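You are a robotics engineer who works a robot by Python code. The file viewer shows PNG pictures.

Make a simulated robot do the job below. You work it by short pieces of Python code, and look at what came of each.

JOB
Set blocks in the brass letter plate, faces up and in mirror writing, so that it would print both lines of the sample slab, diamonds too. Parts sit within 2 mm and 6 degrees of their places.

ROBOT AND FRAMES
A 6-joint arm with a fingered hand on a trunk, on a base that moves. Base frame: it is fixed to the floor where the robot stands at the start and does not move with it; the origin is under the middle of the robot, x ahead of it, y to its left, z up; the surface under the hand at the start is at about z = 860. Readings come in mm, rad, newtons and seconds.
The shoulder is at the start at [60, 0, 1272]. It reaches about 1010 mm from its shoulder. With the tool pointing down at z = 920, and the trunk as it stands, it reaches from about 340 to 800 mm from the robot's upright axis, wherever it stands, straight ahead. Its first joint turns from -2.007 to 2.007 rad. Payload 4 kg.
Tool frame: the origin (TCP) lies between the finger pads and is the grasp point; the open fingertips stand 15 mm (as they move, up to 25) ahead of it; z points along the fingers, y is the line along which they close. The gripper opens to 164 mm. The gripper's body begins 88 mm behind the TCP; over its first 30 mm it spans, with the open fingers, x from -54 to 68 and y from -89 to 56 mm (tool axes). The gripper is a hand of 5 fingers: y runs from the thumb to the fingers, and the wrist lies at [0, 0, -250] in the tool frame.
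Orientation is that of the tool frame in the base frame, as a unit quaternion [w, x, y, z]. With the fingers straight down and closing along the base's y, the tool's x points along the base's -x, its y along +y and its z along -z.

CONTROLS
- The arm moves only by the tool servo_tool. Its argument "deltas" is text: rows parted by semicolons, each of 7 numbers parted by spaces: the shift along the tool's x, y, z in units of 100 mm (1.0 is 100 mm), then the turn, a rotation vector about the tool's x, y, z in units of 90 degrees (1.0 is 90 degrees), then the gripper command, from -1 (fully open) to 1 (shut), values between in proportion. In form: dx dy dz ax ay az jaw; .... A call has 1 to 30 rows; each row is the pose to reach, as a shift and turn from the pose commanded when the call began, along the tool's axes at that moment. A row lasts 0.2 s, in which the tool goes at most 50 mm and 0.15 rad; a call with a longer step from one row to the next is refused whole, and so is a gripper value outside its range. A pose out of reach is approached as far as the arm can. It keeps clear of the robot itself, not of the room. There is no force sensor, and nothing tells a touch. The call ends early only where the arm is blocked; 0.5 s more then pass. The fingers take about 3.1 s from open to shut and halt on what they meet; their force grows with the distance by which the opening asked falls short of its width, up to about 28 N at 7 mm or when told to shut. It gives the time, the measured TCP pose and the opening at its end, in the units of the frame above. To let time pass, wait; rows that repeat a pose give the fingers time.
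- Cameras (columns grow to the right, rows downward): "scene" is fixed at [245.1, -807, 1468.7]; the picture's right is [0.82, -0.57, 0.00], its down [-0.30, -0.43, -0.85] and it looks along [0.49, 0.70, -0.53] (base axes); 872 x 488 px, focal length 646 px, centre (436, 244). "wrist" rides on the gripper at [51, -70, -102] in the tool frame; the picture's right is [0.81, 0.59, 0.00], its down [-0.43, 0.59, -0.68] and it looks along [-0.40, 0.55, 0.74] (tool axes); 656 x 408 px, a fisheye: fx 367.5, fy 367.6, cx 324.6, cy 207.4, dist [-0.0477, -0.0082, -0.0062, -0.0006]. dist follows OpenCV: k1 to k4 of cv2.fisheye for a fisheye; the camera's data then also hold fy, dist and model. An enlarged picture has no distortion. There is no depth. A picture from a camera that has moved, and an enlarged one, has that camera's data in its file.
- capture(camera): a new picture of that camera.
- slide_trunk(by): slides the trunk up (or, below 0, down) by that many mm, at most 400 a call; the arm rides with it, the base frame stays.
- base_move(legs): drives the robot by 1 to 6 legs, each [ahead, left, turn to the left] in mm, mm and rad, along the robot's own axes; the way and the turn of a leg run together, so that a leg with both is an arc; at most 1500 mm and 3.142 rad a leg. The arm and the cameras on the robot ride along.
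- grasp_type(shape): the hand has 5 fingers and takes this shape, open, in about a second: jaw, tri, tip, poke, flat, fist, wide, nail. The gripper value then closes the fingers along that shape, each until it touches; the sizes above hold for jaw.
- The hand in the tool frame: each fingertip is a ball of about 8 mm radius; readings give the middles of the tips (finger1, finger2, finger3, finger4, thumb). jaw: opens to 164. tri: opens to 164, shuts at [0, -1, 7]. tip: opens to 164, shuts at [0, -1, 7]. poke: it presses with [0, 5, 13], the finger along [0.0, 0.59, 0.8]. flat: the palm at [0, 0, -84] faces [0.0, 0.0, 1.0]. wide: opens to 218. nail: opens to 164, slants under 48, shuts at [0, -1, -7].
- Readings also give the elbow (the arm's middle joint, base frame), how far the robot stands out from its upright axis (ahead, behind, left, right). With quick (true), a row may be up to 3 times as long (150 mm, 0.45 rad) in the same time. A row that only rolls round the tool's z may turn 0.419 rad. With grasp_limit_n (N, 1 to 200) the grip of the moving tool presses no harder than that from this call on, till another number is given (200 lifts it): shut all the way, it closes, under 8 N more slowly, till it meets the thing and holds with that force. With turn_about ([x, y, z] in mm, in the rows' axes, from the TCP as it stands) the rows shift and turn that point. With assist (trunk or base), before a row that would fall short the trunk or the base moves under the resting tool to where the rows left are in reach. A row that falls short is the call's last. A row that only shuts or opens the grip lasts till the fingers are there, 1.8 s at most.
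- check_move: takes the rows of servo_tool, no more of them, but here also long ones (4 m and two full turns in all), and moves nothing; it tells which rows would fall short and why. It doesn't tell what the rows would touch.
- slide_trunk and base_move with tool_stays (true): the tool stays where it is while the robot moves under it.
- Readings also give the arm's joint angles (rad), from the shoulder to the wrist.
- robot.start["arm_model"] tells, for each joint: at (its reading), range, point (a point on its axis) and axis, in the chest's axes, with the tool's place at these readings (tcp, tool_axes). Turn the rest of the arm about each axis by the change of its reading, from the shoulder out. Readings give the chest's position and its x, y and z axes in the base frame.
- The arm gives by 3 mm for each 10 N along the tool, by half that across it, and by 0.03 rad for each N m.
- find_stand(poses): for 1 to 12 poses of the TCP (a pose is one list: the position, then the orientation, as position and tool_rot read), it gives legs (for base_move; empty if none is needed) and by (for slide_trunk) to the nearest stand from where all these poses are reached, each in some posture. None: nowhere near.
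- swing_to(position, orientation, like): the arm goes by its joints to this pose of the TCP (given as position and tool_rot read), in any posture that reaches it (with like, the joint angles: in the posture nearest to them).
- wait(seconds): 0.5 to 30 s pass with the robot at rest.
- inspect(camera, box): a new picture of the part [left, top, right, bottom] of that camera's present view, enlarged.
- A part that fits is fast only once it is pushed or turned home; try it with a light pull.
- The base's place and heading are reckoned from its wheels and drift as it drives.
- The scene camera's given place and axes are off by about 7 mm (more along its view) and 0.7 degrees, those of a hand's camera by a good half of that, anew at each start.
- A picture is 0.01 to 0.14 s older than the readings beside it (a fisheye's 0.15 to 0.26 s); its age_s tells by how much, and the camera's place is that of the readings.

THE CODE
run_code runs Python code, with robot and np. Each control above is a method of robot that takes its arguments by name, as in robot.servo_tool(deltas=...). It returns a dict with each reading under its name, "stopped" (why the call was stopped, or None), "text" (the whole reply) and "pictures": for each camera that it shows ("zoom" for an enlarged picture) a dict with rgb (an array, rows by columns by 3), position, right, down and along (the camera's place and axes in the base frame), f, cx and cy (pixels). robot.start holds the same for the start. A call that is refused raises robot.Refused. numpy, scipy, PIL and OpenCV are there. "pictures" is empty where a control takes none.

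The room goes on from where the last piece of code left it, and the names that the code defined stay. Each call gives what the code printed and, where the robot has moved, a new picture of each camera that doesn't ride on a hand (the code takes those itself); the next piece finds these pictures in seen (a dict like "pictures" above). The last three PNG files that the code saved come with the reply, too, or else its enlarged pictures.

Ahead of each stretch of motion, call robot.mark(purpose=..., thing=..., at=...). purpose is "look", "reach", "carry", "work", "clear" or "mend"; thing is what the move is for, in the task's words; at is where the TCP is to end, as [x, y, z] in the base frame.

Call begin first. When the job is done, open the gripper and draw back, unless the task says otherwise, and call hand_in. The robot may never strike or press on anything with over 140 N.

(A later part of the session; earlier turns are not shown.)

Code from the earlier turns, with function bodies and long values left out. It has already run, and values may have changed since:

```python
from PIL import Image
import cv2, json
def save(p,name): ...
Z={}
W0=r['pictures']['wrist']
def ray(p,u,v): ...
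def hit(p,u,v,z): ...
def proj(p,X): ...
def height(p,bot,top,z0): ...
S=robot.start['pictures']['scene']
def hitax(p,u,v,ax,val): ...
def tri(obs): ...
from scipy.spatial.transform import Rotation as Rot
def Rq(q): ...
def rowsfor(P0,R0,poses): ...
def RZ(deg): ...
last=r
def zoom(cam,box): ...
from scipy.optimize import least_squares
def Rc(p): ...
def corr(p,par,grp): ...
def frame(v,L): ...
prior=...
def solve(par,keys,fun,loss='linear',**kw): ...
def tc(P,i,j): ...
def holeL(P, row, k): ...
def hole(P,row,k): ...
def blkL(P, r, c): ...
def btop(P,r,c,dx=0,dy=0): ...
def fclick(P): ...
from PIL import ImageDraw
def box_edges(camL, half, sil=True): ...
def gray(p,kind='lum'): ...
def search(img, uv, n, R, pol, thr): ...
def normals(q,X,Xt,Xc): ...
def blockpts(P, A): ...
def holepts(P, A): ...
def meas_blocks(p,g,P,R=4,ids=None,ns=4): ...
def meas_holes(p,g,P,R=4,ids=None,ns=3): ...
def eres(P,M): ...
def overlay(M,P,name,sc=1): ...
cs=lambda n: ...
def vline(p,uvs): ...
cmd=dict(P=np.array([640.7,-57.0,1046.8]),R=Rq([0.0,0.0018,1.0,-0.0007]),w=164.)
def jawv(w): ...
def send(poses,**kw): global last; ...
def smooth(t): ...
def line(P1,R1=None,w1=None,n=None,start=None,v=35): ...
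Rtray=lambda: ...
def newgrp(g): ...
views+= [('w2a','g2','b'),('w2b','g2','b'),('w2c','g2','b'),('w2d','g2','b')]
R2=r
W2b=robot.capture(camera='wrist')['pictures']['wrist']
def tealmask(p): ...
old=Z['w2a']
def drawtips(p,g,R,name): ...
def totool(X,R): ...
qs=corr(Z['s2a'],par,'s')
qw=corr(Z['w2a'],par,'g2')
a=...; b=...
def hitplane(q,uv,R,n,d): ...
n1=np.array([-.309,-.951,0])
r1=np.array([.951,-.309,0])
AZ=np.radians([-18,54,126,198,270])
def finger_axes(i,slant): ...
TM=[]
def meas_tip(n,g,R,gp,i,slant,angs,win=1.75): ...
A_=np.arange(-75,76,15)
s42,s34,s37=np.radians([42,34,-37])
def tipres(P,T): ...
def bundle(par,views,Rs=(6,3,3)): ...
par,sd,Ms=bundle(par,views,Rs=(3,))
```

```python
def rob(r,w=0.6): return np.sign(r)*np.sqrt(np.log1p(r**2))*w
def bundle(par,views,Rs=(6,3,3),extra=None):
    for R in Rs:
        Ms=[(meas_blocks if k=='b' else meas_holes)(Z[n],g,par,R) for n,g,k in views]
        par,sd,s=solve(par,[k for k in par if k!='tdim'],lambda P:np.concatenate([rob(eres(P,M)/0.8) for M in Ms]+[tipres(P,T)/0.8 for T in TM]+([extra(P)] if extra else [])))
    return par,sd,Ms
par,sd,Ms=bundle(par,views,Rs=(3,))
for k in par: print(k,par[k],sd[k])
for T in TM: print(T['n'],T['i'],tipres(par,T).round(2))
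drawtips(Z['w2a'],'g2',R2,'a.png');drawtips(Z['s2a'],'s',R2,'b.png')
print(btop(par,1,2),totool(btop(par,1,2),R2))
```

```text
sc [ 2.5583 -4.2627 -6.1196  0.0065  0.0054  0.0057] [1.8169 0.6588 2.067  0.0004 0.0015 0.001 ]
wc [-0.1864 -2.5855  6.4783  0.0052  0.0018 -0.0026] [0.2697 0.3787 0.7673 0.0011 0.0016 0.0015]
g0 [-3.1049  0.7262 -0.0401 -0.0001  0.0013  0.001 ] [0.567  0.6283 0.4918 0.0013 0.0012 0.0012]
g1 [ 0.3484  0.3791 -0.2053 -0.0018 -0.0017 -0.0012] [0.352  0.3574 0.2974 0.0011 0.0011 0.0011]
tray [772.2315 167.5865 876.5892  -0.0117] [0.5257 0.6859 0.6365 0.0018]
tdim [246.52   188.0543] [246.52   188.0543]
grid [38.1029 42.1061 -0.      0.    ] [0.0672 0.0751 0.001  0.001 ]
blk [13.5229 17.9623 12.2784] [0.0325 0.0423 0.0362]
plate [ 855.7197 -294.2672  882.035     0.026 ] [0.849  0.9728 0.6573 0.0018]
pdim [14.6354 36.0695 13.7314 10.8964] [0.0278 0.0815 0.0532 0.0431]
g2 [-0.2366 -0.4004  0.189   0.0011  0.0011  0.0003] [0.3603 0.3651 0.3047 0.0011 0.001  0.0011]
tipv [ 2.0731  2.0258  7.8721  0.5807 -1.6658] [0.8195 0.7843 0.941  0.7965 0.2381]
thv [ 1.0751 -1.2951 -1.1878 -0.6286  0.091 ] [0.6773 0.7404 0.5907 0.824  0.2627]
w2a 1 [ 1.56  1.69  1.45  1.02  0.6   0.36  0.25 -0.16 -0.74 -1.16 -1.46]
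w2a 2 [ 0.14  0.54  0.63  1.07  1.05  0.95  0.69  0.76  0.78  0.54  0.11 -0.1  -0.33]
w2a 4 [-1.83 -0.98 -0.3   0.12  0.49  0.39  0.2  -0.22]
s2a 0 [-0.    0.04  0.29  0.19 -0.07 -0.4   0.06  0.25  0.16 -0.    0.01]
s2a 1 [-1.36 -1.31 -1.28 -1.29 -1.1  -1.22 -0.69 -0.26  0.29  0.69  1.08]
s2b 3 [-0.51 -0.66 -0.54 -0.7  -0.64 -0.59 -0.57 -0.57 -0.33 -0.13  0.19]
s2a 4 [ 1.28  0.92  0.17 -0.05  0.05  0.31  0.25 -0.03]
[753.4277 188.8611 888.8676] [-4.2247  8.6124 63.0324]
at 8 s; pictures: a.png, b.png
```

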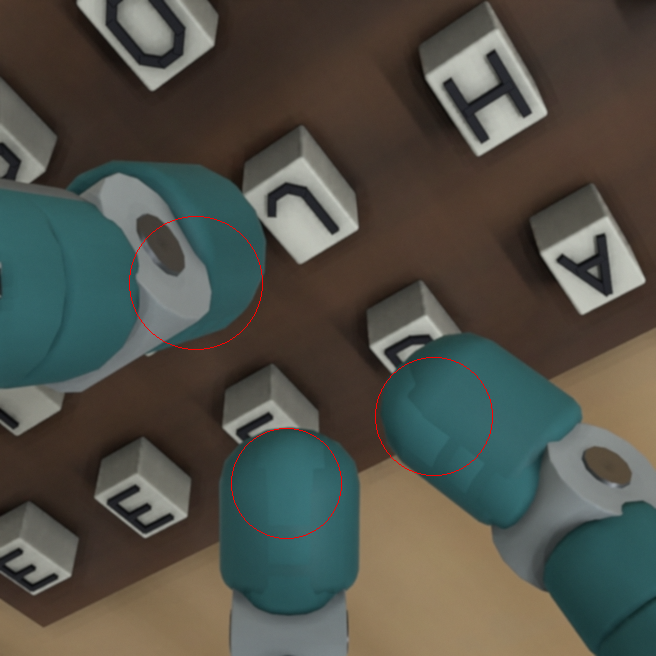

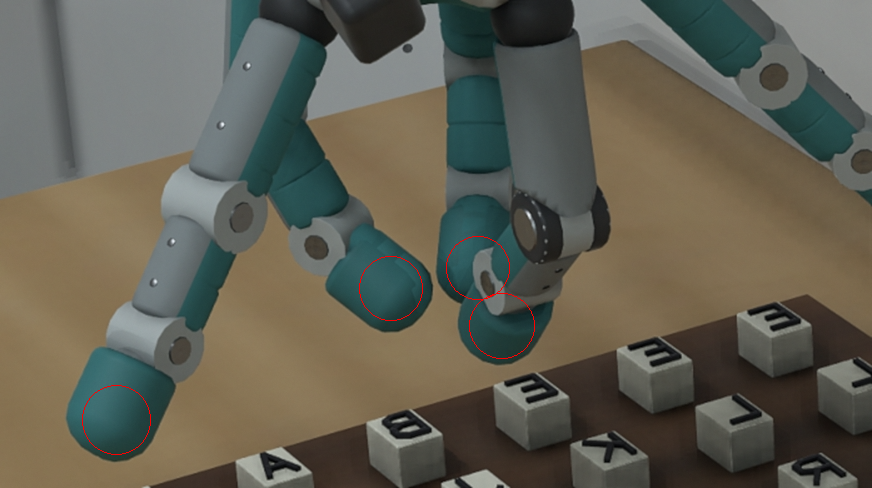

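```python
cs=lambda n:corr(Z[n],par,'s');Sc=corr(S,par,'s')
zt=height(cs('tray'),(259,455),(257,421),862);print(zt,par['tray'][2]-14.8)
zt=par['tray'][2]-14.8
print('back edge')
for n,g,uvs in [('w2c','g2',[(0,457),(262,607)]),('w1a','g1',[(0,463),(303,655)]),('w1c','g1',[(0,437),(335,650)]),('w1d','g1',[(62,338)]),('b2','s',[(277,206),(715,487)]),('c2','s',[(0,36),(706,487)])]:
    for uv in uvs: print(n,hit(corr(Z[n],par,g),*uv,zt))
print('front',[hit(Sc,*uv,zt) for uv in [(163,199),(260,343),(355,480)]])
Z['fl']=zoom('scene',[0,350,150,440]);save(Z['fl'],'a.png')
Z['w2e']=zoom('wrist',[400,320,480,408]);save(Z['w2e'],'b.png')
Z['sc1']=zoom('scene',[250,0,330,170]);save(Z['sc1'],'c.png')
```

```text
(array([645.072 ,  71.7797, 862.    ]), array([645.5744,  71.5519, 876.7915])) 861.7891805121052
back edge
w2c [963.1062  42.6383 861.7892]
w2c [962.9568 140.3915 861.7892]
w1a [963.1116  80.9679 861.7892]
w1a [967.3807 258.1579 861.7892]
w1c [ 958.4653 -388.9409  861.7892]
w1c [ 966.3574 -220.251   861.7892]
w1d [966.2084 480.2471 861.7892]
b2 [967.9192 481.0897 861.7892]
b2 [964.7038 244.8369 861.7892]
c2 [ 959.2211 -172.1733  861.7892]
c2 [ 956.5043 -413.3946  861.7892]
front [array([474.4075, 485.3817, 861.7892]), array([458.925 , -65.932 , 861.7892]), array([ 453.3103, -357.5634,  861.7892])]
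at 8 s; pictures: a.png, b.png, c.png
```

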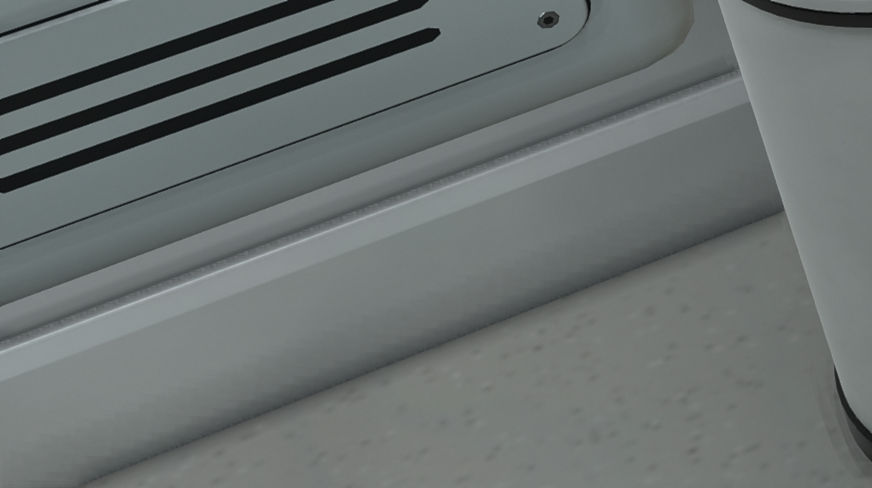

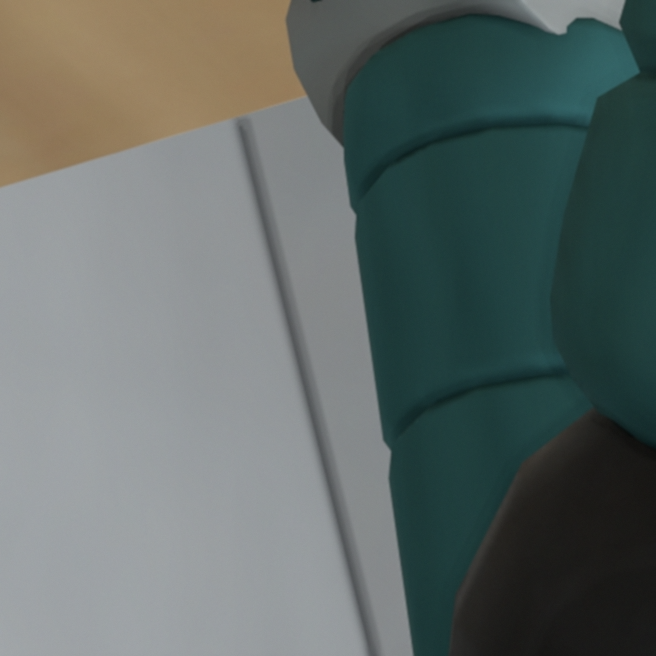

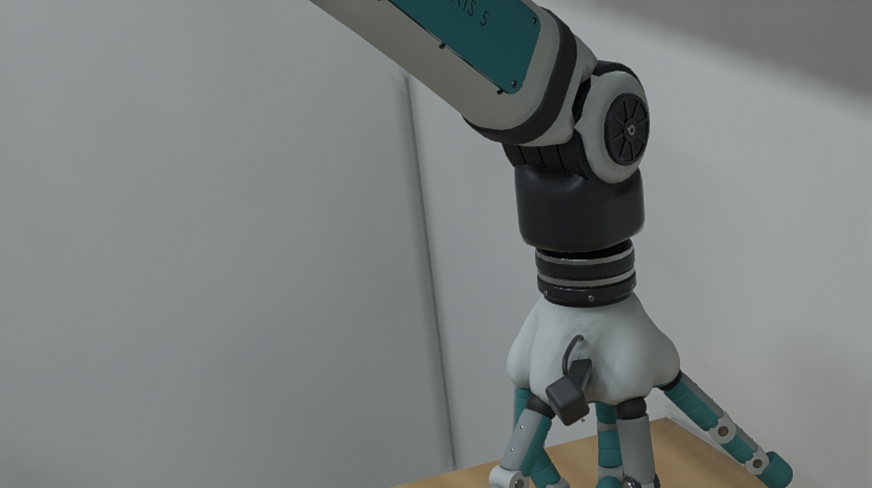

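```python
print([hit(corr(Z['fl'],par,'s'),*uv,0) for uv in [(80,485),(782,211)]])
L=[vline(corr(Z['sc1'],par,'s'),[(410,90),(454,465)]),vline(corr(Z['w1d'],par,'g1'),[(291,280),(364,610)]),vline(corr(Z['w2e'],par,'g2'),[(240,125),(372,650)]),vline(corr(W0,par,'g0'),[(378,315),(384,400)])]
for o,d in L: print(o,d,[ (o+d*(y-o[1])/d[1])[0].round(1) for y in (950,1000,1050)])
```

```text
[array([  1.7527, 986.3575,   0.    ]), array([367.1694, 981.5179,   0.    ])]
[ 245.4926 -810.8968] [0.3782 0.9257] [np.float64(964.8), np.float64(985.3), np.float64(1005.7)]
[ 590.3351 -126.3232] [0.3295 0.9441] [np.float64(966.0), np.float64(983.5), np.float64(1000.9)]
[698.2926 112.1752] [0.3063 0.9519] [np.float64(967.9), np.float64(984.0), np.float64(1000.1)]
[467.3165 -43.181 ] [0.4445 0.8958] [np.float64(960.1), np.float64(984.9), np.float64(1009.7)]
at 8 s; pictures: none, as the robot has not moved
```

```python
present={(r,c) for r in range(4) for c in range(6)}
placed={}
CAMT=np.array([51,-70,-102.])
def truepose(R,nz):
    Rt=Rot.from_rotvec(nz[3:])*Rq(R['tool_rot'])
    return np.array(R['position'])+Rq(R['tool_rot']).apply(CAMT)+nz[:3]-Rt.apply(CAMT),Rt
NG=[3]; OBS={}
BOX_T=[[225,70,445,290],[300,0,560,220],[50,0,310,220],[150,130,400,330]]
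def settle():
    global last
    last=robot.wait(seconds=0.5); return last
def locate(kind,boxes,Rs=(14,6,3),init=None,verbose=True):
    g='g%d'%NG[0];NG[0]+=1
    ps=[zoom('wrist',b) for b in boxes]
    P=dict(par);P[g]=np.zeros(6) if init is None else init.copy();prior[g]=(np.zeros(6),np.array([2,2,2,.004,.004,.004]))
    ids=set(present) if kind=='b' else {(r,k) for r in range(2) for k in range(10)}-set(placed)
    for R_ in Rs:
        Ms=[(meas_blocks if kind=='b' else meas_holes)(p,g,P,R_,ids=ids) for p in ps];Ms=[M for M in Ms if len(M['A'])]
        P,sd,s=solve(P,[g],lambda P:np.concatenate([rob(eres(P,M)/(0.25*R_),0.6) for M in Ms]))
    e=np.concatenate([eres(P,M) for M in Ms])
    Pt,Rt=truepose(last,P[g])
    o=dict(g=g,ps=ps,Ms=Ms,nz=P[g],R=last,P=Pt,Rot=Rt,kind=kind,cP=cmd['P'].copy(),cR=cmd['R'],ids=ids,par=P);OBS[g]=o
    if verbose: print(g,'n',len(e),'med',np.median(np.abs(e)).round(2),'in',(np.abs(e)<1).mean().round(2),'true-read',(Pt-last['position']).round(2),P[g][3:].round(4),'true-cmd',(Pt-cmd['P']).round(2),(Rt*cmd['R'].inv()).as_rotvec().round(4))
    return o
def rho2w(rho): return (rho-2.9)/0.531
E_OFF=4.5
def grasp_pose(r,c,h=4.0,e=None):
    e=E_OFF if e is None else e
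    return frame(par['tray'],blkL(par,r,c)+[0,e,par['blk'][2]-h+5.0])[0]
G=grasp_pose(3,3);print(G)
robot.mark(purpose='reach',thing='diamond block',at=G.tolist())
def bez(P0,P1,P2,P3,R1=None,w1=None,n=8,wt=(0,1),rt=(0,1)):
    R0,w0=cmd['R'],cmd['w'];R1=R0 if R1 is None else R1;w1=w0 if w1 is None else w1;rv=(R1*R0.inv()).as_rotvec();out=[]
    for t in np.arange(1,n+1)/n:
        s=smooth(t);P=(1-s)**3*P0+3*(1-s)**2*s*P1+3*(1-s)*s*s*P2+s**3*P3
        out.append((P,Rot.from_rotvec(rv*smooth(np.clip((t-rt[0])/(rt[1]-rt[0]),0,1)))*R0,w0+(w1-w0)*np.clip((t-wt[0])/(wt[1]-wt[0]),0,1)))
    return out
H=G+[0,0,16]
send(bez(cmd['P'],cmd['P']+(H-cmd['P'])*[.4,.4,0],H+[0,0,25],H,Rtray(),rho2w(24.5),n=6,wt=(0,.5)))
settle();print(last['fingertips'],last['gripper_width'])
o=locate('b',BOX_T)
drawtips(o['ps'][0],o['g'],last,'a.png')
uv=proj(Sc,H)[0];Z['s3']=zoom('scene',[uv[0]-45,uv[1]-28,uv[0]+45,uv[1]+22]);drawtips(Z['s3'],'s',last,'b.png')
```

```text
[790.5953 108.7085 889.8676]
t 10.2 pos [787.9, 107.0, 907.4] dP [-2.7 -1.7  1.5] dR [ 0.     -0.     -0.0003] w 39.3 stopped None
[[111.9, -36.1, -9.9], [17.6, 22.6, 6.7], [-16.3, 22.8, 6.7], [-112.1, -35.8, -9.8], [-0.4, -28.1, 6.5]] 39.3
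g3 n 757 med 0.33 in 0.9 true-read [-1.86  0.77 -0.7 ] [ 0.      0.0022 -0.0004] true-cmd [-4.65 -0.84  0.83] [ 0.      0.0022 -0.0007]
at 11 s; pictures: scene, a.png, b.png
```

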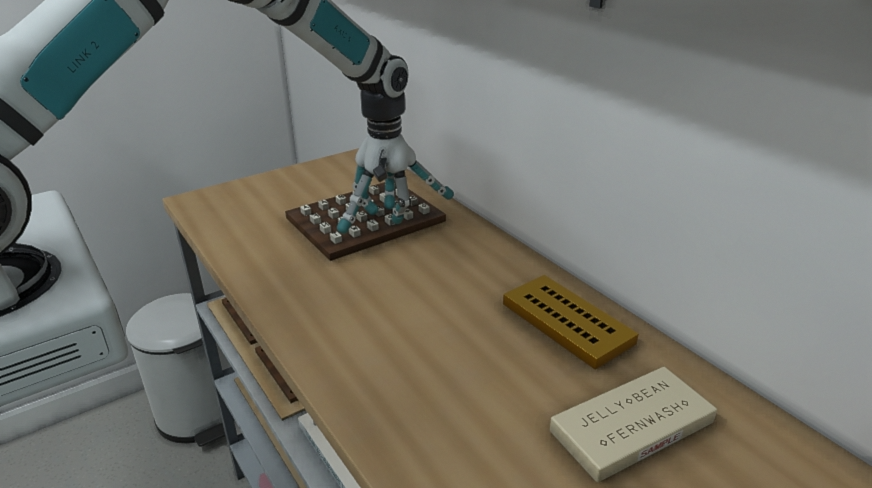

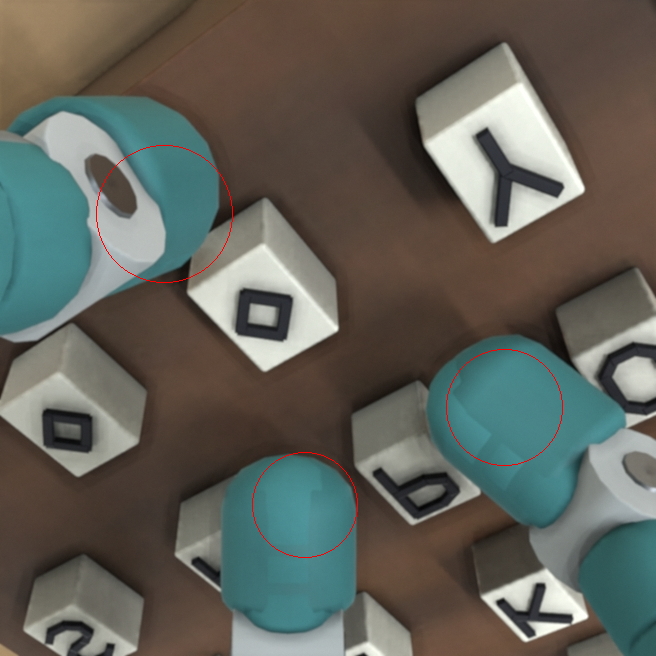

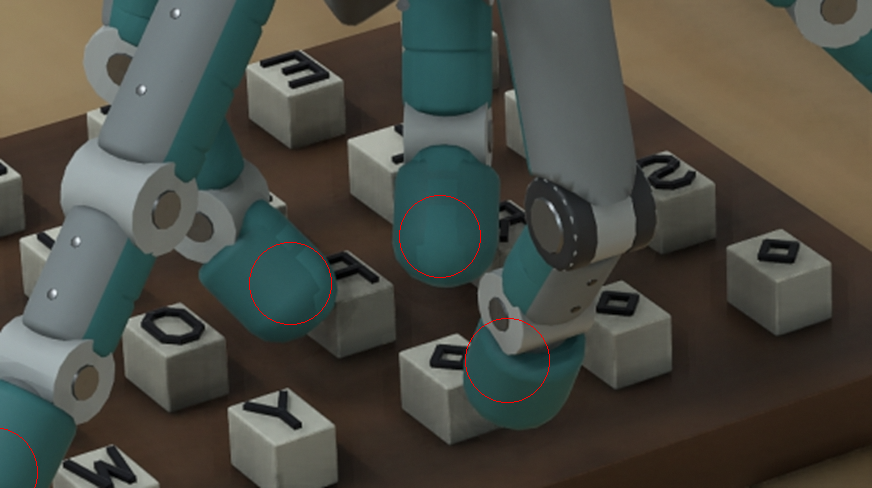

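```python
R3=last;print(R3['text'])
Z['w3a']=zoom('wrist',BOX_T[0]);print(np.abs(gray(Z['w3a'])-gray(o['ps'][0])).mean(),np.percentile(np.abs(gray(Z['w3a'])-gray(o['ps'][0])),99.5))
for n,p in zip('bcd',o['ps'][1:]): Z['w3'+n]=p
Z['s3a']=zoom('scene',[325,190,415,245]);Z['s3b']=zoom('scene',[400,165,490,215])
par['g3']=o['nz'].copy();prior['g3']=prior['g2']
views+=[('w3'+n,'g3','b') for n in 'abcd']
TM.clear()
s38,s31=np.radians([38,31])
meas_tip('w3a','g3',R3,'g3',1,s38,A_);meas_tip('w3a','g3',R3,'g3',2,s38,np.arange(-90,91,15));meas_tip('w3a','g3',R3,'g3',4,s31,np.arange(-45,61,15))
meas_tip('s3a','s',R3,'g3',0,s37,A_);meas_tip('s3a','s',R3,'g3',1,s38,A_,1.6);meas_tip('s3a','s',R3,'g3',2,s38,A_,1.6);meas_tip('s3b','s',R3,'g3',3,s37,A_);meas_tip('s3a','s',R3,'g3',4,s31,np.arange(-75,46,15),1.7)
par,sd,Ms=bundle(par,views,Rs=(3,))
for k in par: print(k,par[k],sd[k])
for T in TM: print(T['n'],T['i'],tipres(par,T).round(2))
def drawtips(p,g,R,name,gp=None,P=None):
    P=P or par
    q=corr(p,P,g); im=Image.fromarray(p['rgb']); d=ImageDraw.Draw(im)
    O,Rt=truepose(R,P[gp or g]); X=O+Rt.apply(R['fingertips'])
    for x,(u,v) in zip(X,proj(q,X)):
        rr=8*q['f']/((x-q['position'])@q['along']); d.ellipse([u-rr,v-rr,u+rr,v+rr],outline=(255,0,0))
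    for T in TM:
        if Z[T['n']] is p:
            for u,v,_,_ in T['L']: d.ellipse([u-1,v-1,u+1,v+1],fill=(255,255,0))
    im.save(name)
drawtips(Z['w3a'],'g3',R3,'a.png');drawtips(Z['s3a'],'s',R3,'b.png','g3');drawtips(Z['s3b'],'s',R3,'c.png','g3')
```

```text
clock: 10.7
position: [787.8, 107.1, 907.4]
tool_rot: [0.0, 0.006, 1.0, 0.0]
gripper_width: 39.3
shape: tip
fingertips: [[111.9, -36.1, -9.9], [17.6, 22.6, 6.7], [-16.3, 22.8, 6.7], [-112.1, -35.8, -9.8], [-0.4, -28.1, 6.5]]
joint angles: [-0.304, 0.881, 0.0, 1.381, 0.002, 0.88, -1.26]
elbow: [466.2, 6.7, 1384.7]
trunk travel left (down, up): [-720.0, 270.0]
robot x, y, heading: [122.2, -81.8, -0.002]
stands out: [791.0, 338.0, 318.0, 319.0]
chest position: [123.4, -79.0, 1190.9]
chest axes: [[1.0, -0.003, -0.002], [0.003, 1.0, -0.0016], [0.002, 0.0016, 1.0]]
9.53417174796748 22.164822483986125
sc [-0.6306 -4.1848 -8.6975  0.0065  0.0068  0.0067] [1.6972 0.6143 1.8832 0.0004 0.0014 0.0009]
wc [ 2.6136 -2.436   6.4693  0.0054  0.0007 -0.0009] [0.2379 0.3522 0.7678 0.0009 0.0014 0.0013]
g0 [-3.0772  0.6225  0.2985  0.0001  0.0006  0.0012] [0.5509 0.617  0.4853 0.0012 0.0011 0.0011]
g1 [ 0.4606 -0.0063  0.0648 -0.0019 -0.0025 -0.0012] [0.3316 0.3363 0.2761 0.001  0.001  0.0009]
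tray [771.2171 169.2001 876.4425  -0.0134] [0.475  0.6218 0.6111 0.0016]
tdim [246.52   188.0543] [246.52   188.0543]
grid [38.1979 42.2026 -0.     -0.    ] [0.0589 0.0661 0.001  0.001 ]
blk [13.5579 18.0019 12.3013] [0.0278 0.0367 0.032 ]
plate [ 854.1603 -293.925   881.8177    0.0241] [0.7889 0.853  0.6318 0.0017]
pdim [14.6741 36.1565 13.7646 10.9253] [0.0249 0.0757 0.052  0.0422]
g2 [ 0.4529 -0.4244  0.3037  0.0005 -0.0004  0.0002] [0.2886 0.2918 0.2435 0.001  0.0009 0.0009]
tipv [ 1.6741  1.8787  8.3491 -0.6565 -2.0547] [0.8163 0.8349 0.987  0.8092 0.2319]
thv [ 0.4445 -0.428   0.1627  0.4008 -0.1482] [0.68   0.6781 0.6174 0.8173 0.2604]
g3 [-0.7812  0.4074 -0.4982 -0.0002  0.0018 -0.0001] [0.2668 0.2667 0.2612 0.001  0.0009 0.0009]
w3a 1 [ 0.01  0.09 -0.04 -0.29 -0.4  -0.07  0.15  0.07 -0.08 -0.17 -0.25]
w3a 2 [-0.08  0.13  0.13  0.33  0.46  0.34  0.15  0.3   0.37  0.18 -0.06 -0.07 -0.2 ]
w3a 4 [-0.43 -0.16 -0.1   0.03  0.17  0.23  0.34  0.08]
s3a 0 [ 0.37  0.5   0.55  0.54  0.08 -0.27  0.14  0.26  0.04 -0.14 -0.24]
s3a 1 [-0.22 -0.29 -0.09 -0.39 -0.36 -0.32 -0.32 -0.3  -0.36 -0.36 -0.26]
s3a 2 [-0.06 -0.18 -0.05 -0.1  -0.07 -0.03 -0.06 -0.04  0.15 -0.06 -0.02]
s3b 3 [ 0.05  0.03  0.2   0.02 -0.03 -0.08 -0.02  0.03  0.2   0.24  0.35]
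s3a 4 [ 0.44  0.04 -0.11 -0.28 -0.2  -0.15 -0.08 -0.03  0.1 ]
at 11 s; pictures: a.png, b.png, c.png
```

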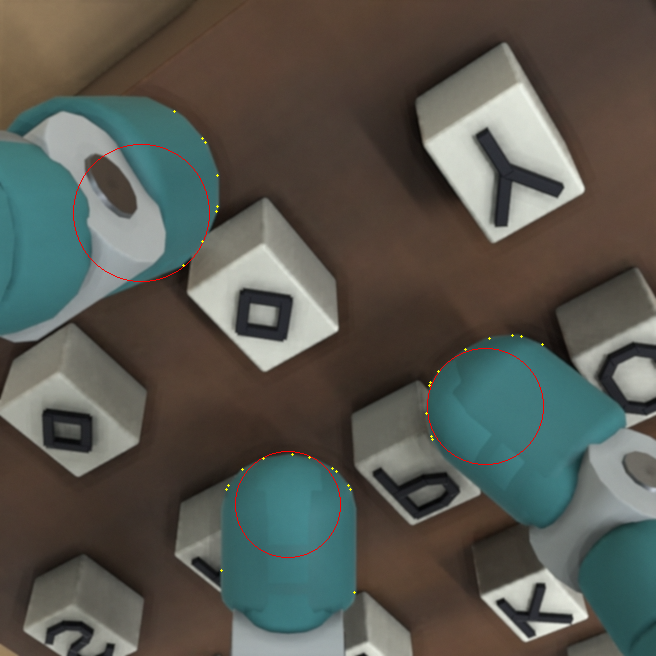

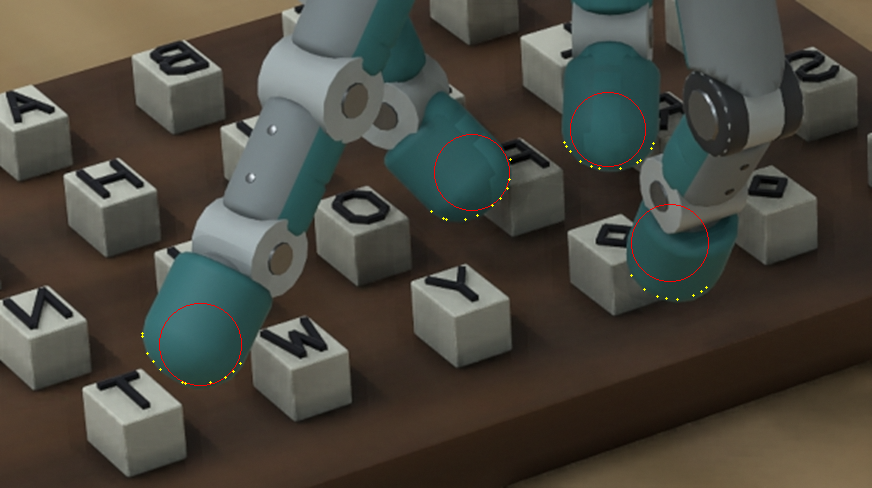

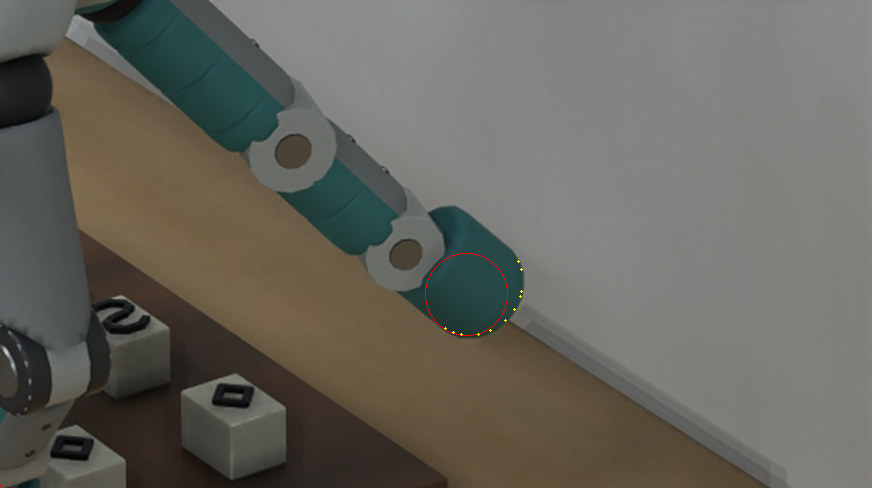

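```python
def rho2w(rho): return 2*(rho-8.2)
def grasp_pose(r,c,h=4.0,e=None):
    e=E_OFF if e is None else e
    return frame(par['tray'],blkL(par,r,c)+[0,e,par['blk'][2]-h+6.7])[0]
Pt,Rt=truepose(R3,par['g3']);G=grasp_pose(3,3);print(Pt,G)
tgt=cmd['P']+(G-Pt)
send(bez(cmd['P'],cmd['P']+(tgt-cmd['P'])*[.8,.8,.2],tgt+[0,0,6],tgt,None,33,n=4,wt=(0,.75)))
settle();print(last['fingertips'],last['gripper_width'],last['position'])
o=locate('b',BOX_T);print('err',o['P']-G)
drawtips(o['ps'][0],o['g'],last,'a.png',P=o['par'])
def scene_at(X,hw=45,hh=25):
    uv=proj(corr(S,par,'s'),X)[0];return zoom('scene',[uv[0]-hw,uv[1]-hh,uv[0]+hw,uv[1]+hh])
p=scene_at(G);drawtips(p,'s',last,'b.png',o['g'],o['par'])
```

```text
[786.8365 107.4828 906.7926] [789.5278 110.146  891.4438]
t 11.9 pos [790.7, 109.6, 890.8] dP [-2.6 -1.8  0.3] dR [ 0.     -0.     -0.0003] w 34.0 stopped None
[[113.0, -37.1, -11.8], [14.0, 18.8, 6.2], [-13.7, 20.5, 6.5], [-113.0, -37.5, -11.5], [-0.2, -23.7, 6.0]] 34.1 [790.7, 109.6, 890.9]
g4 n 594 med 0.33 in 0.89 true-read [ 0.63  0.68 -0.37] [ 0.0009 -0.0018  0.0004] true-cmd [-1.96 -1.09  0.01] [ 0.0009 -0.0018  0.0001]
err [ 1.7993  0.1339 -0.9136]
at 12 s; pictures: scene, a.png, b.png
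```

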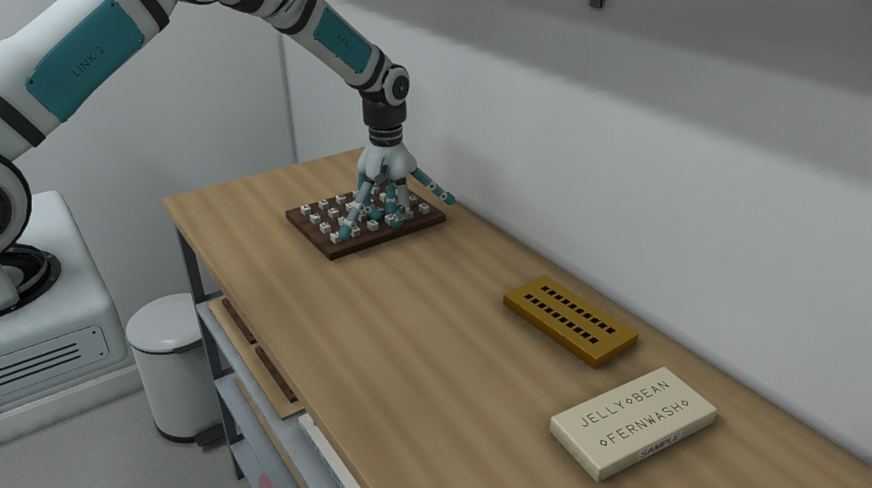

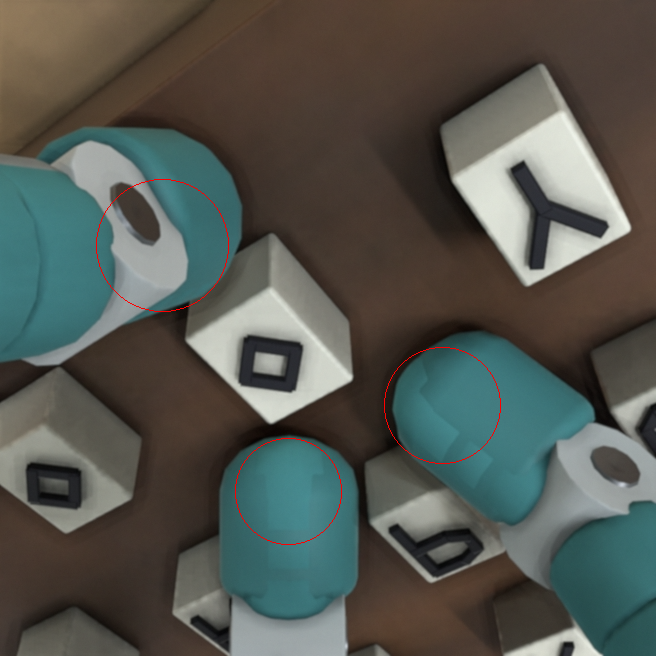

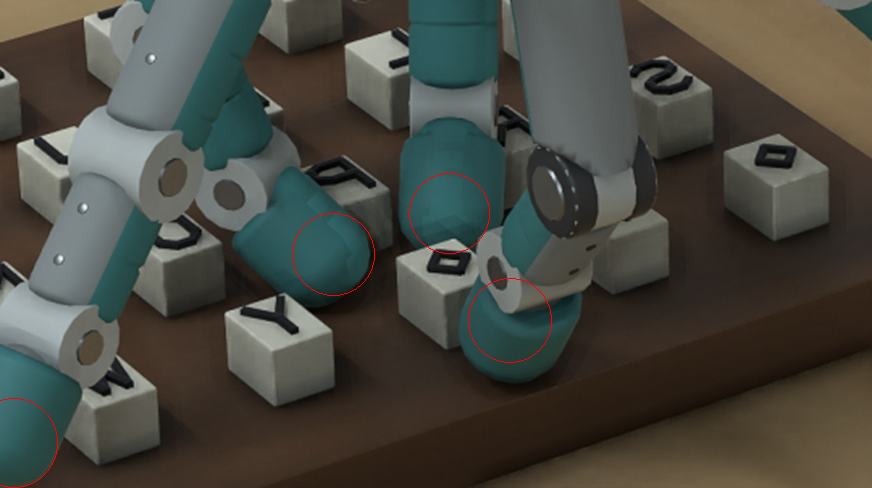

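```python
tgt=cmd['P']+(G-o['P'])*[1,1,.5]
send(line(tgt,n=2))
settle();print(last['fingertips'],last['gripper_width'],last['position'],last['joint angles'])
o=locate('b',BOX_T);print('err',o['P']-G)
for k in ['g3','g4','g5']: print(OBS[k]['R']['joint angles'],OBS[k]['R']['chest position'],OBS[k]['R']['chest axes'])
```

```text
t 13.3 pos [788.8, 110.9, 892.2] dP [-2.7 -0.3  1.2] dR [ 0.     -0.     -0.0003] w 33.9 stopped None
[[113.0, -37.1, -11.8], [14.9, 20.1, 7.0], [-13.7, 20.5, 6.5], [-113.0, -37.5, -11.5], [-0.2, -23.7, 6.0]] 33.9 [788.9, 111.0, 892.3] [-0.307, 0.913, 0.0, 1.365, 0.002, 0.862, -1.257]
g5 n 608 med 0.32 in 0.89 true-read [ 0.3  -1.6  -0.12] [0.0001 0.0002 0.0007] true-cmd [-2.29 -1.84  1.2 ] [0.0001 0.0002 0.0004]
err [-0.328  -0.7458  0.7322]
[-0.304, 0.881, 0.0, 1.381, 0.002, 0.88, -1.26] [123.4, -79.0, 1190.9] [[1.0, -0.003, -0.002], [0.003, 1.0, -0.0016], [0.002, 0.0016, 1.0]]
[-0.305, 0.916, 0.0, 1.358, 0.003, 0.866, -1.258] [123.3, -79.0, 1191.0] [[1.0, -0.003, -0.002], [0.003, 1.0, -0.0015], [0.002, 0.0015, 1.0]]
[-0.307, 0.913, 0.0, 1.365, 0.002, 0.862, -1.257] [123.3, -79.1, 1190.9] [[1.0, -0.003, -0.002], [0.003, 1.0, -0.0015], [0.002, 0.0015, 1.0]]
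at 14 s; pictures: scene, 078_zoom.png, 079_zoom.png, 080_zoom.png
```

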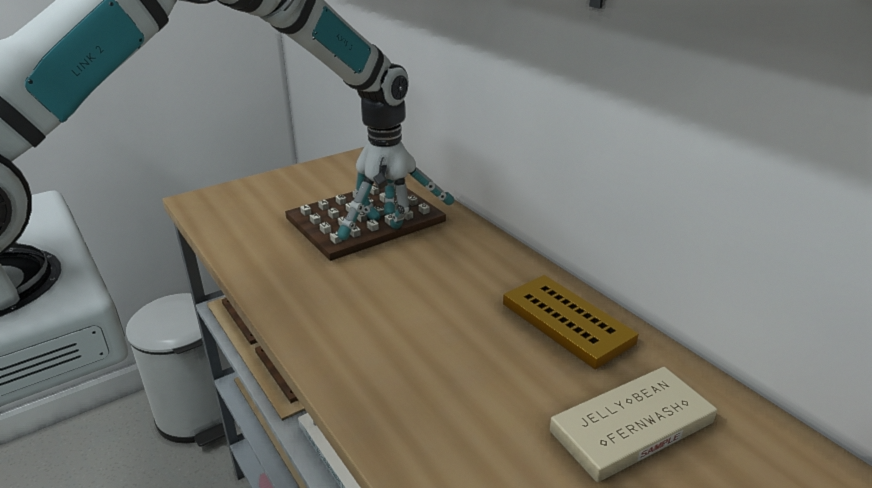

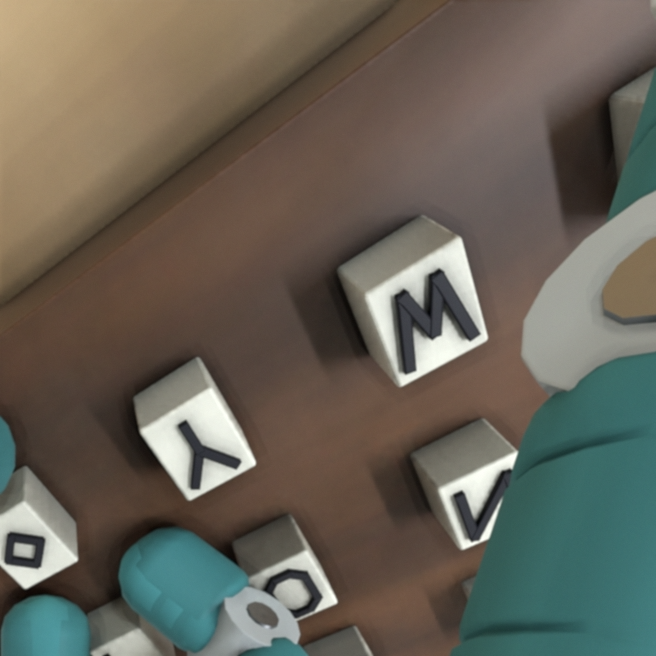

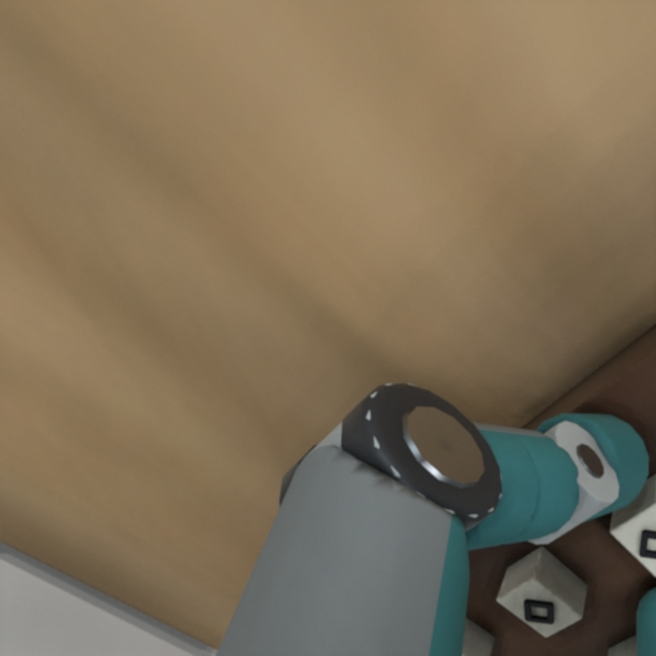

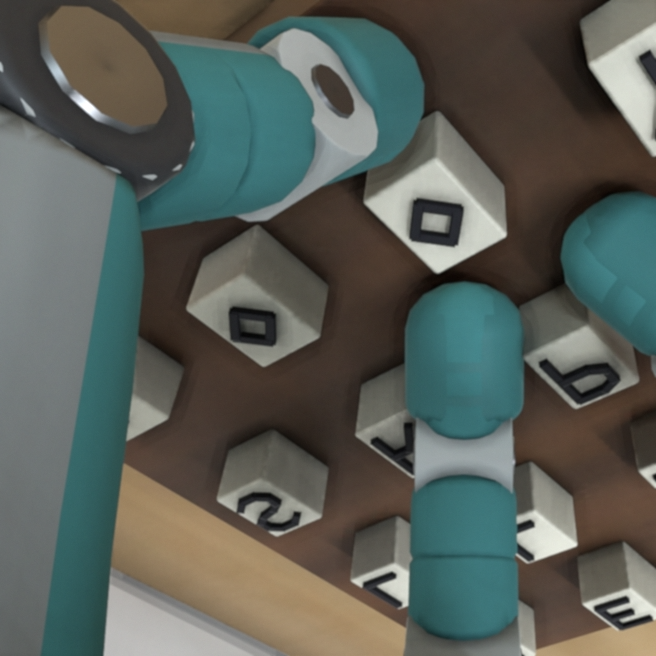

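```python
send([(cmd['P'],cmd['R'],0)],grasp_limit_n=8)
print(last['fingertips'])
settle();print(last['fingertips'],last['gripper_width'],last['position'],last['joint angles'])
o=locate('b',BOX_T);print('err',o['P']-G)
drawtips(o['ps'][0],o['g'],last,'a.png',P=o['par'])
p=scene_at(G);drawtips(p,'s',last,'b.png',o['g'],o['par'])
```

```text
t 15.1 pos [787.7, 112.8, 892.2] dP [-3.8  1.6  1.2] dR [0.002  0.002  0.0017] w 17.5 stopped None
[[113.0, -37.1, -11.8], [7.0, 10.3, 7.0], [-9.3, 12.1, 7.5], [-113.0, -37.5, -11.5], [-0.2, -22.0, 6.5]]
[[105.9, -34.3, -4.9], [6.9, 9.4, 5.6], [-6.5, 10.0, 6.1], [-105.8, -34.4, -5.0], [0.0, -19.9, 6.2]] 17.5 [788.9, 111.7, 891.9] [-0.307, 0.913, 0.0, 1.365, 0.002, 0.862, -1.257]
g6 n 477 med 0.36 in 0.87 true-read [ 0.39 -1.39 -0.22] [0.0006 0.0001 0.0007] true-cmd [-2.19 -0.92  0.71] [0.0006 0.0021 0.0005]
err [-0.2333  0.1683  0.2395]
at 16 s; pictures: scene, a.png, b.png
```

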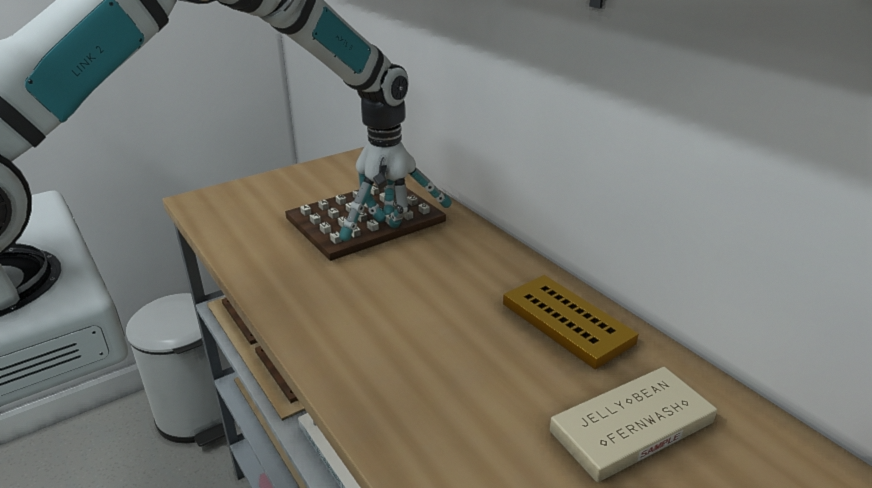

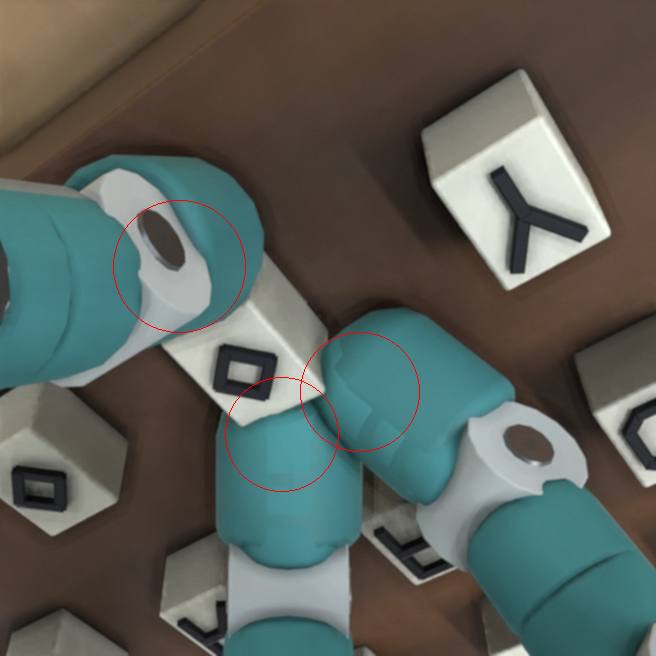

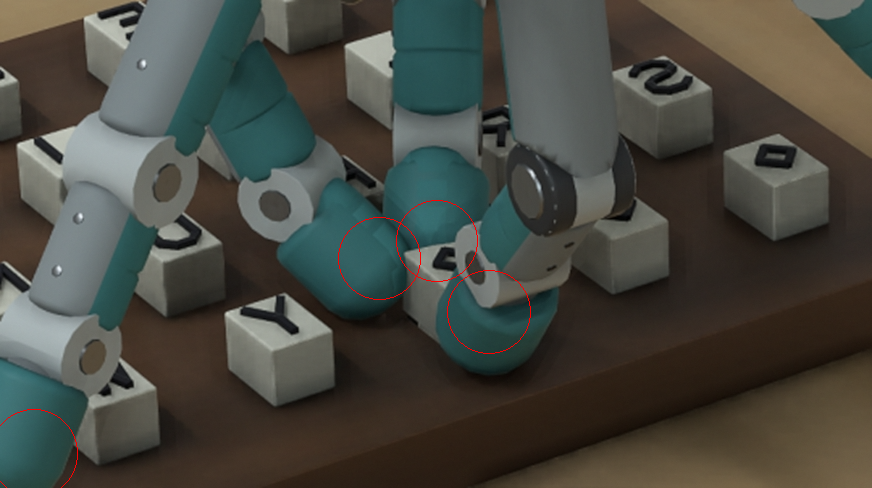

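```python
robot.mark(purpose='carry',thing='diamond block',at=(hole(par,1,9)+[0,0,20]).tolist())
P0=cmd['P'].copy()
send([(P0+[0,0,dz],cmd['R'],0) for dz in (3,9,17,25,30)])
settle();print(last['fingertips'],last['gripper_width'],last['position'],last['joint angles'])
present.discard((3,3))
o=locate('b',BOX_T)
Z['h1']=zoom('wrist',[265,105,385,235]);save(Z['h1'],'a.png')
Z['h1s']=scene_at(G+[0,0,10],40,22);save(Z['h1s'],'b.png')
drawtips(o['ps'][0],o['g'],last,'c.png',P=o['par'])
```

```text
t 17.1 pos [788.9, 110.7, 921.2] dP [-2.6 -0.5  0.2] dR [ 0.      0.002  -0.0003] w 17.0 stopped None
[[96.5, -30.7, 1.1], [6.9, 9.4, 5.6], [-6.5, 10.0, 6.1], [-96.6, -31.0, 2.3], [0.0, -19.9, 6.2]] 16.9 [788.8, 110.7, 921.0] [-0.305, 0.862, 0.0, 1.372, 0.002, 0.906, -1.257]
g7 n 554 med 0.34 in 0.88 true-read [ 1.18 -0.5   0.2 ] [-0.0002 -0.0019 -0.0003] true-cmd [-1.51 -1.03  0.23] [-0.0001  0.0001 -0.0006]
at 18 s; pictures: scene, a.png, b.png, c.png
```

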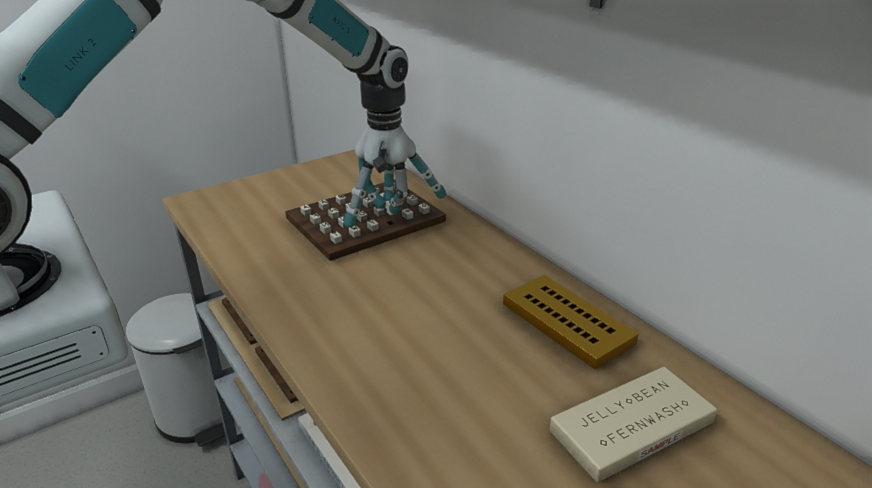

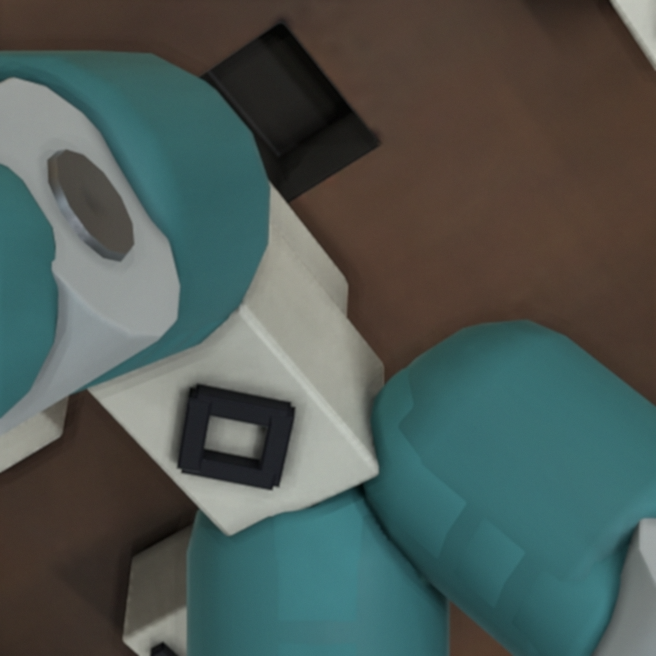

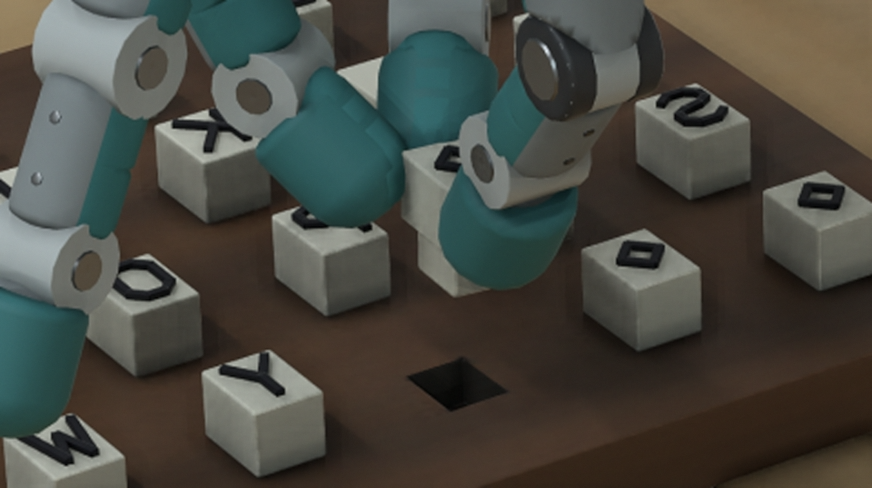

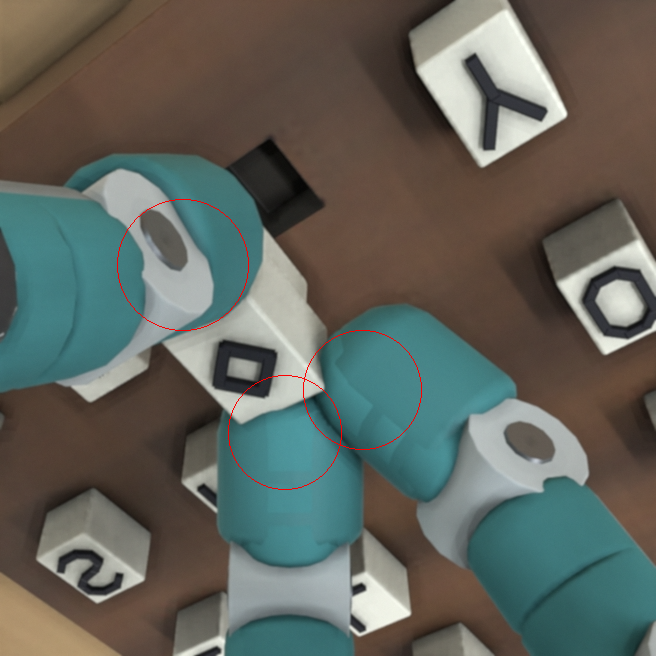

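```python
o7=o
def heldpts(v,L,O,Rt): # v: pos of top centre in tool frame + rotvec ; L block coords (x,y as tool, z down from top)
    return O+Rt.apply(v[:3]+Rot.from_rotvec(v[3:6]).apply(np.atleast_2d(L)))
bw,bl,bh=par['blk']
def f(x):
    v=x[:6];sx,sy,sl=x[6:9];r=[]
    qw=corr(Z['h1'],o7['par'],o7['g']);qs=corr(Z['h1s'],par,'s')
    for L,uv in [((bw/2,-bl/2,0),(243,309)),((bw/2,bl/2,0),(380,471)),((-bw/2,bl/2,0),(230,536)),((bw/2,bl/2,bh),(383,369)),((sx/2,sy/2,bh+sl),(347,281))]:
        r+=list((proj(qw,heldpts(v,L,o7['P'],o7['Rot']))[0]-uv)/2)
    for L,uv in [((bw/2,bl/2,0),(402,152)),((bw/2,bl/2,bh),(403,212)),((sx/2,sy/2,bh+sl),(419,266)),((sx/2,-sy/2,bh+sl),(455,297))]:
        r+=list((proj(qs,heldpts(v,L,o7['P'],o7['Rot']))[0]-uv)/1.5)
    return np.array(r)
s=least_squares(f,[0,-4.5,2.7,0,0,0,10,13,10]);print(s.x,f(s.x).round(1),np.sqrt(np.diag(np.linalg.inv(s.jac.T@s.jac))))
qw=corr(Z['h1'],o7['par'],o7['g'])
for uv in [(281,20),(381,143),(288,203),(203,76)]: print(hit(qw,*uv,par['tray'][2]))
print(btop(par,3,3))
qs=corr(Z['p2'],par,'s');print(height(qs,(378,306),(376,356),par['plate'][2]))
Z['hz']=zoom('scene',[583,330,607,348]);a=Z['hz']['rgb'].astype(float);Image.fromarray(np.uint8(255*(a/255)**0.45)).save('a.png')
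a=Z['h1']['rgb'].astype(float);Image.fromarray(np.uint8(255*(a/255)**0.5)).save('b.png')
```

```text
[-1.7167 -5.4945  2.3691  0.0245  0.0565  0.0659  9.2368 13.3243  9.1956] [-0.4 -1.   0.4  1.9 -1.5  2.1 -0.2 -2.  -0.5  0.7 -1.2 -0.8 -1.6  2.7 -0.5  0.7 -0.6  0. ] [0.1867 0.2264 0.3328 0.0092 0.0114 0.0078 0.535  0.4917 0.2442]
[783.3479  98.1116 876.4425]
[783.3947 112.8348 876.4425]
[793.8605 112.8454 876.4425]
[791.9862  98.2344 876.4425]
[789.4676 105.6464 888.7438]
(array([ 844.6393, -354.7571,  881.8177]), array([ 845.1507, -355.4348,  872.5593]))
at 18 s; pictures: a.png, b.png
```

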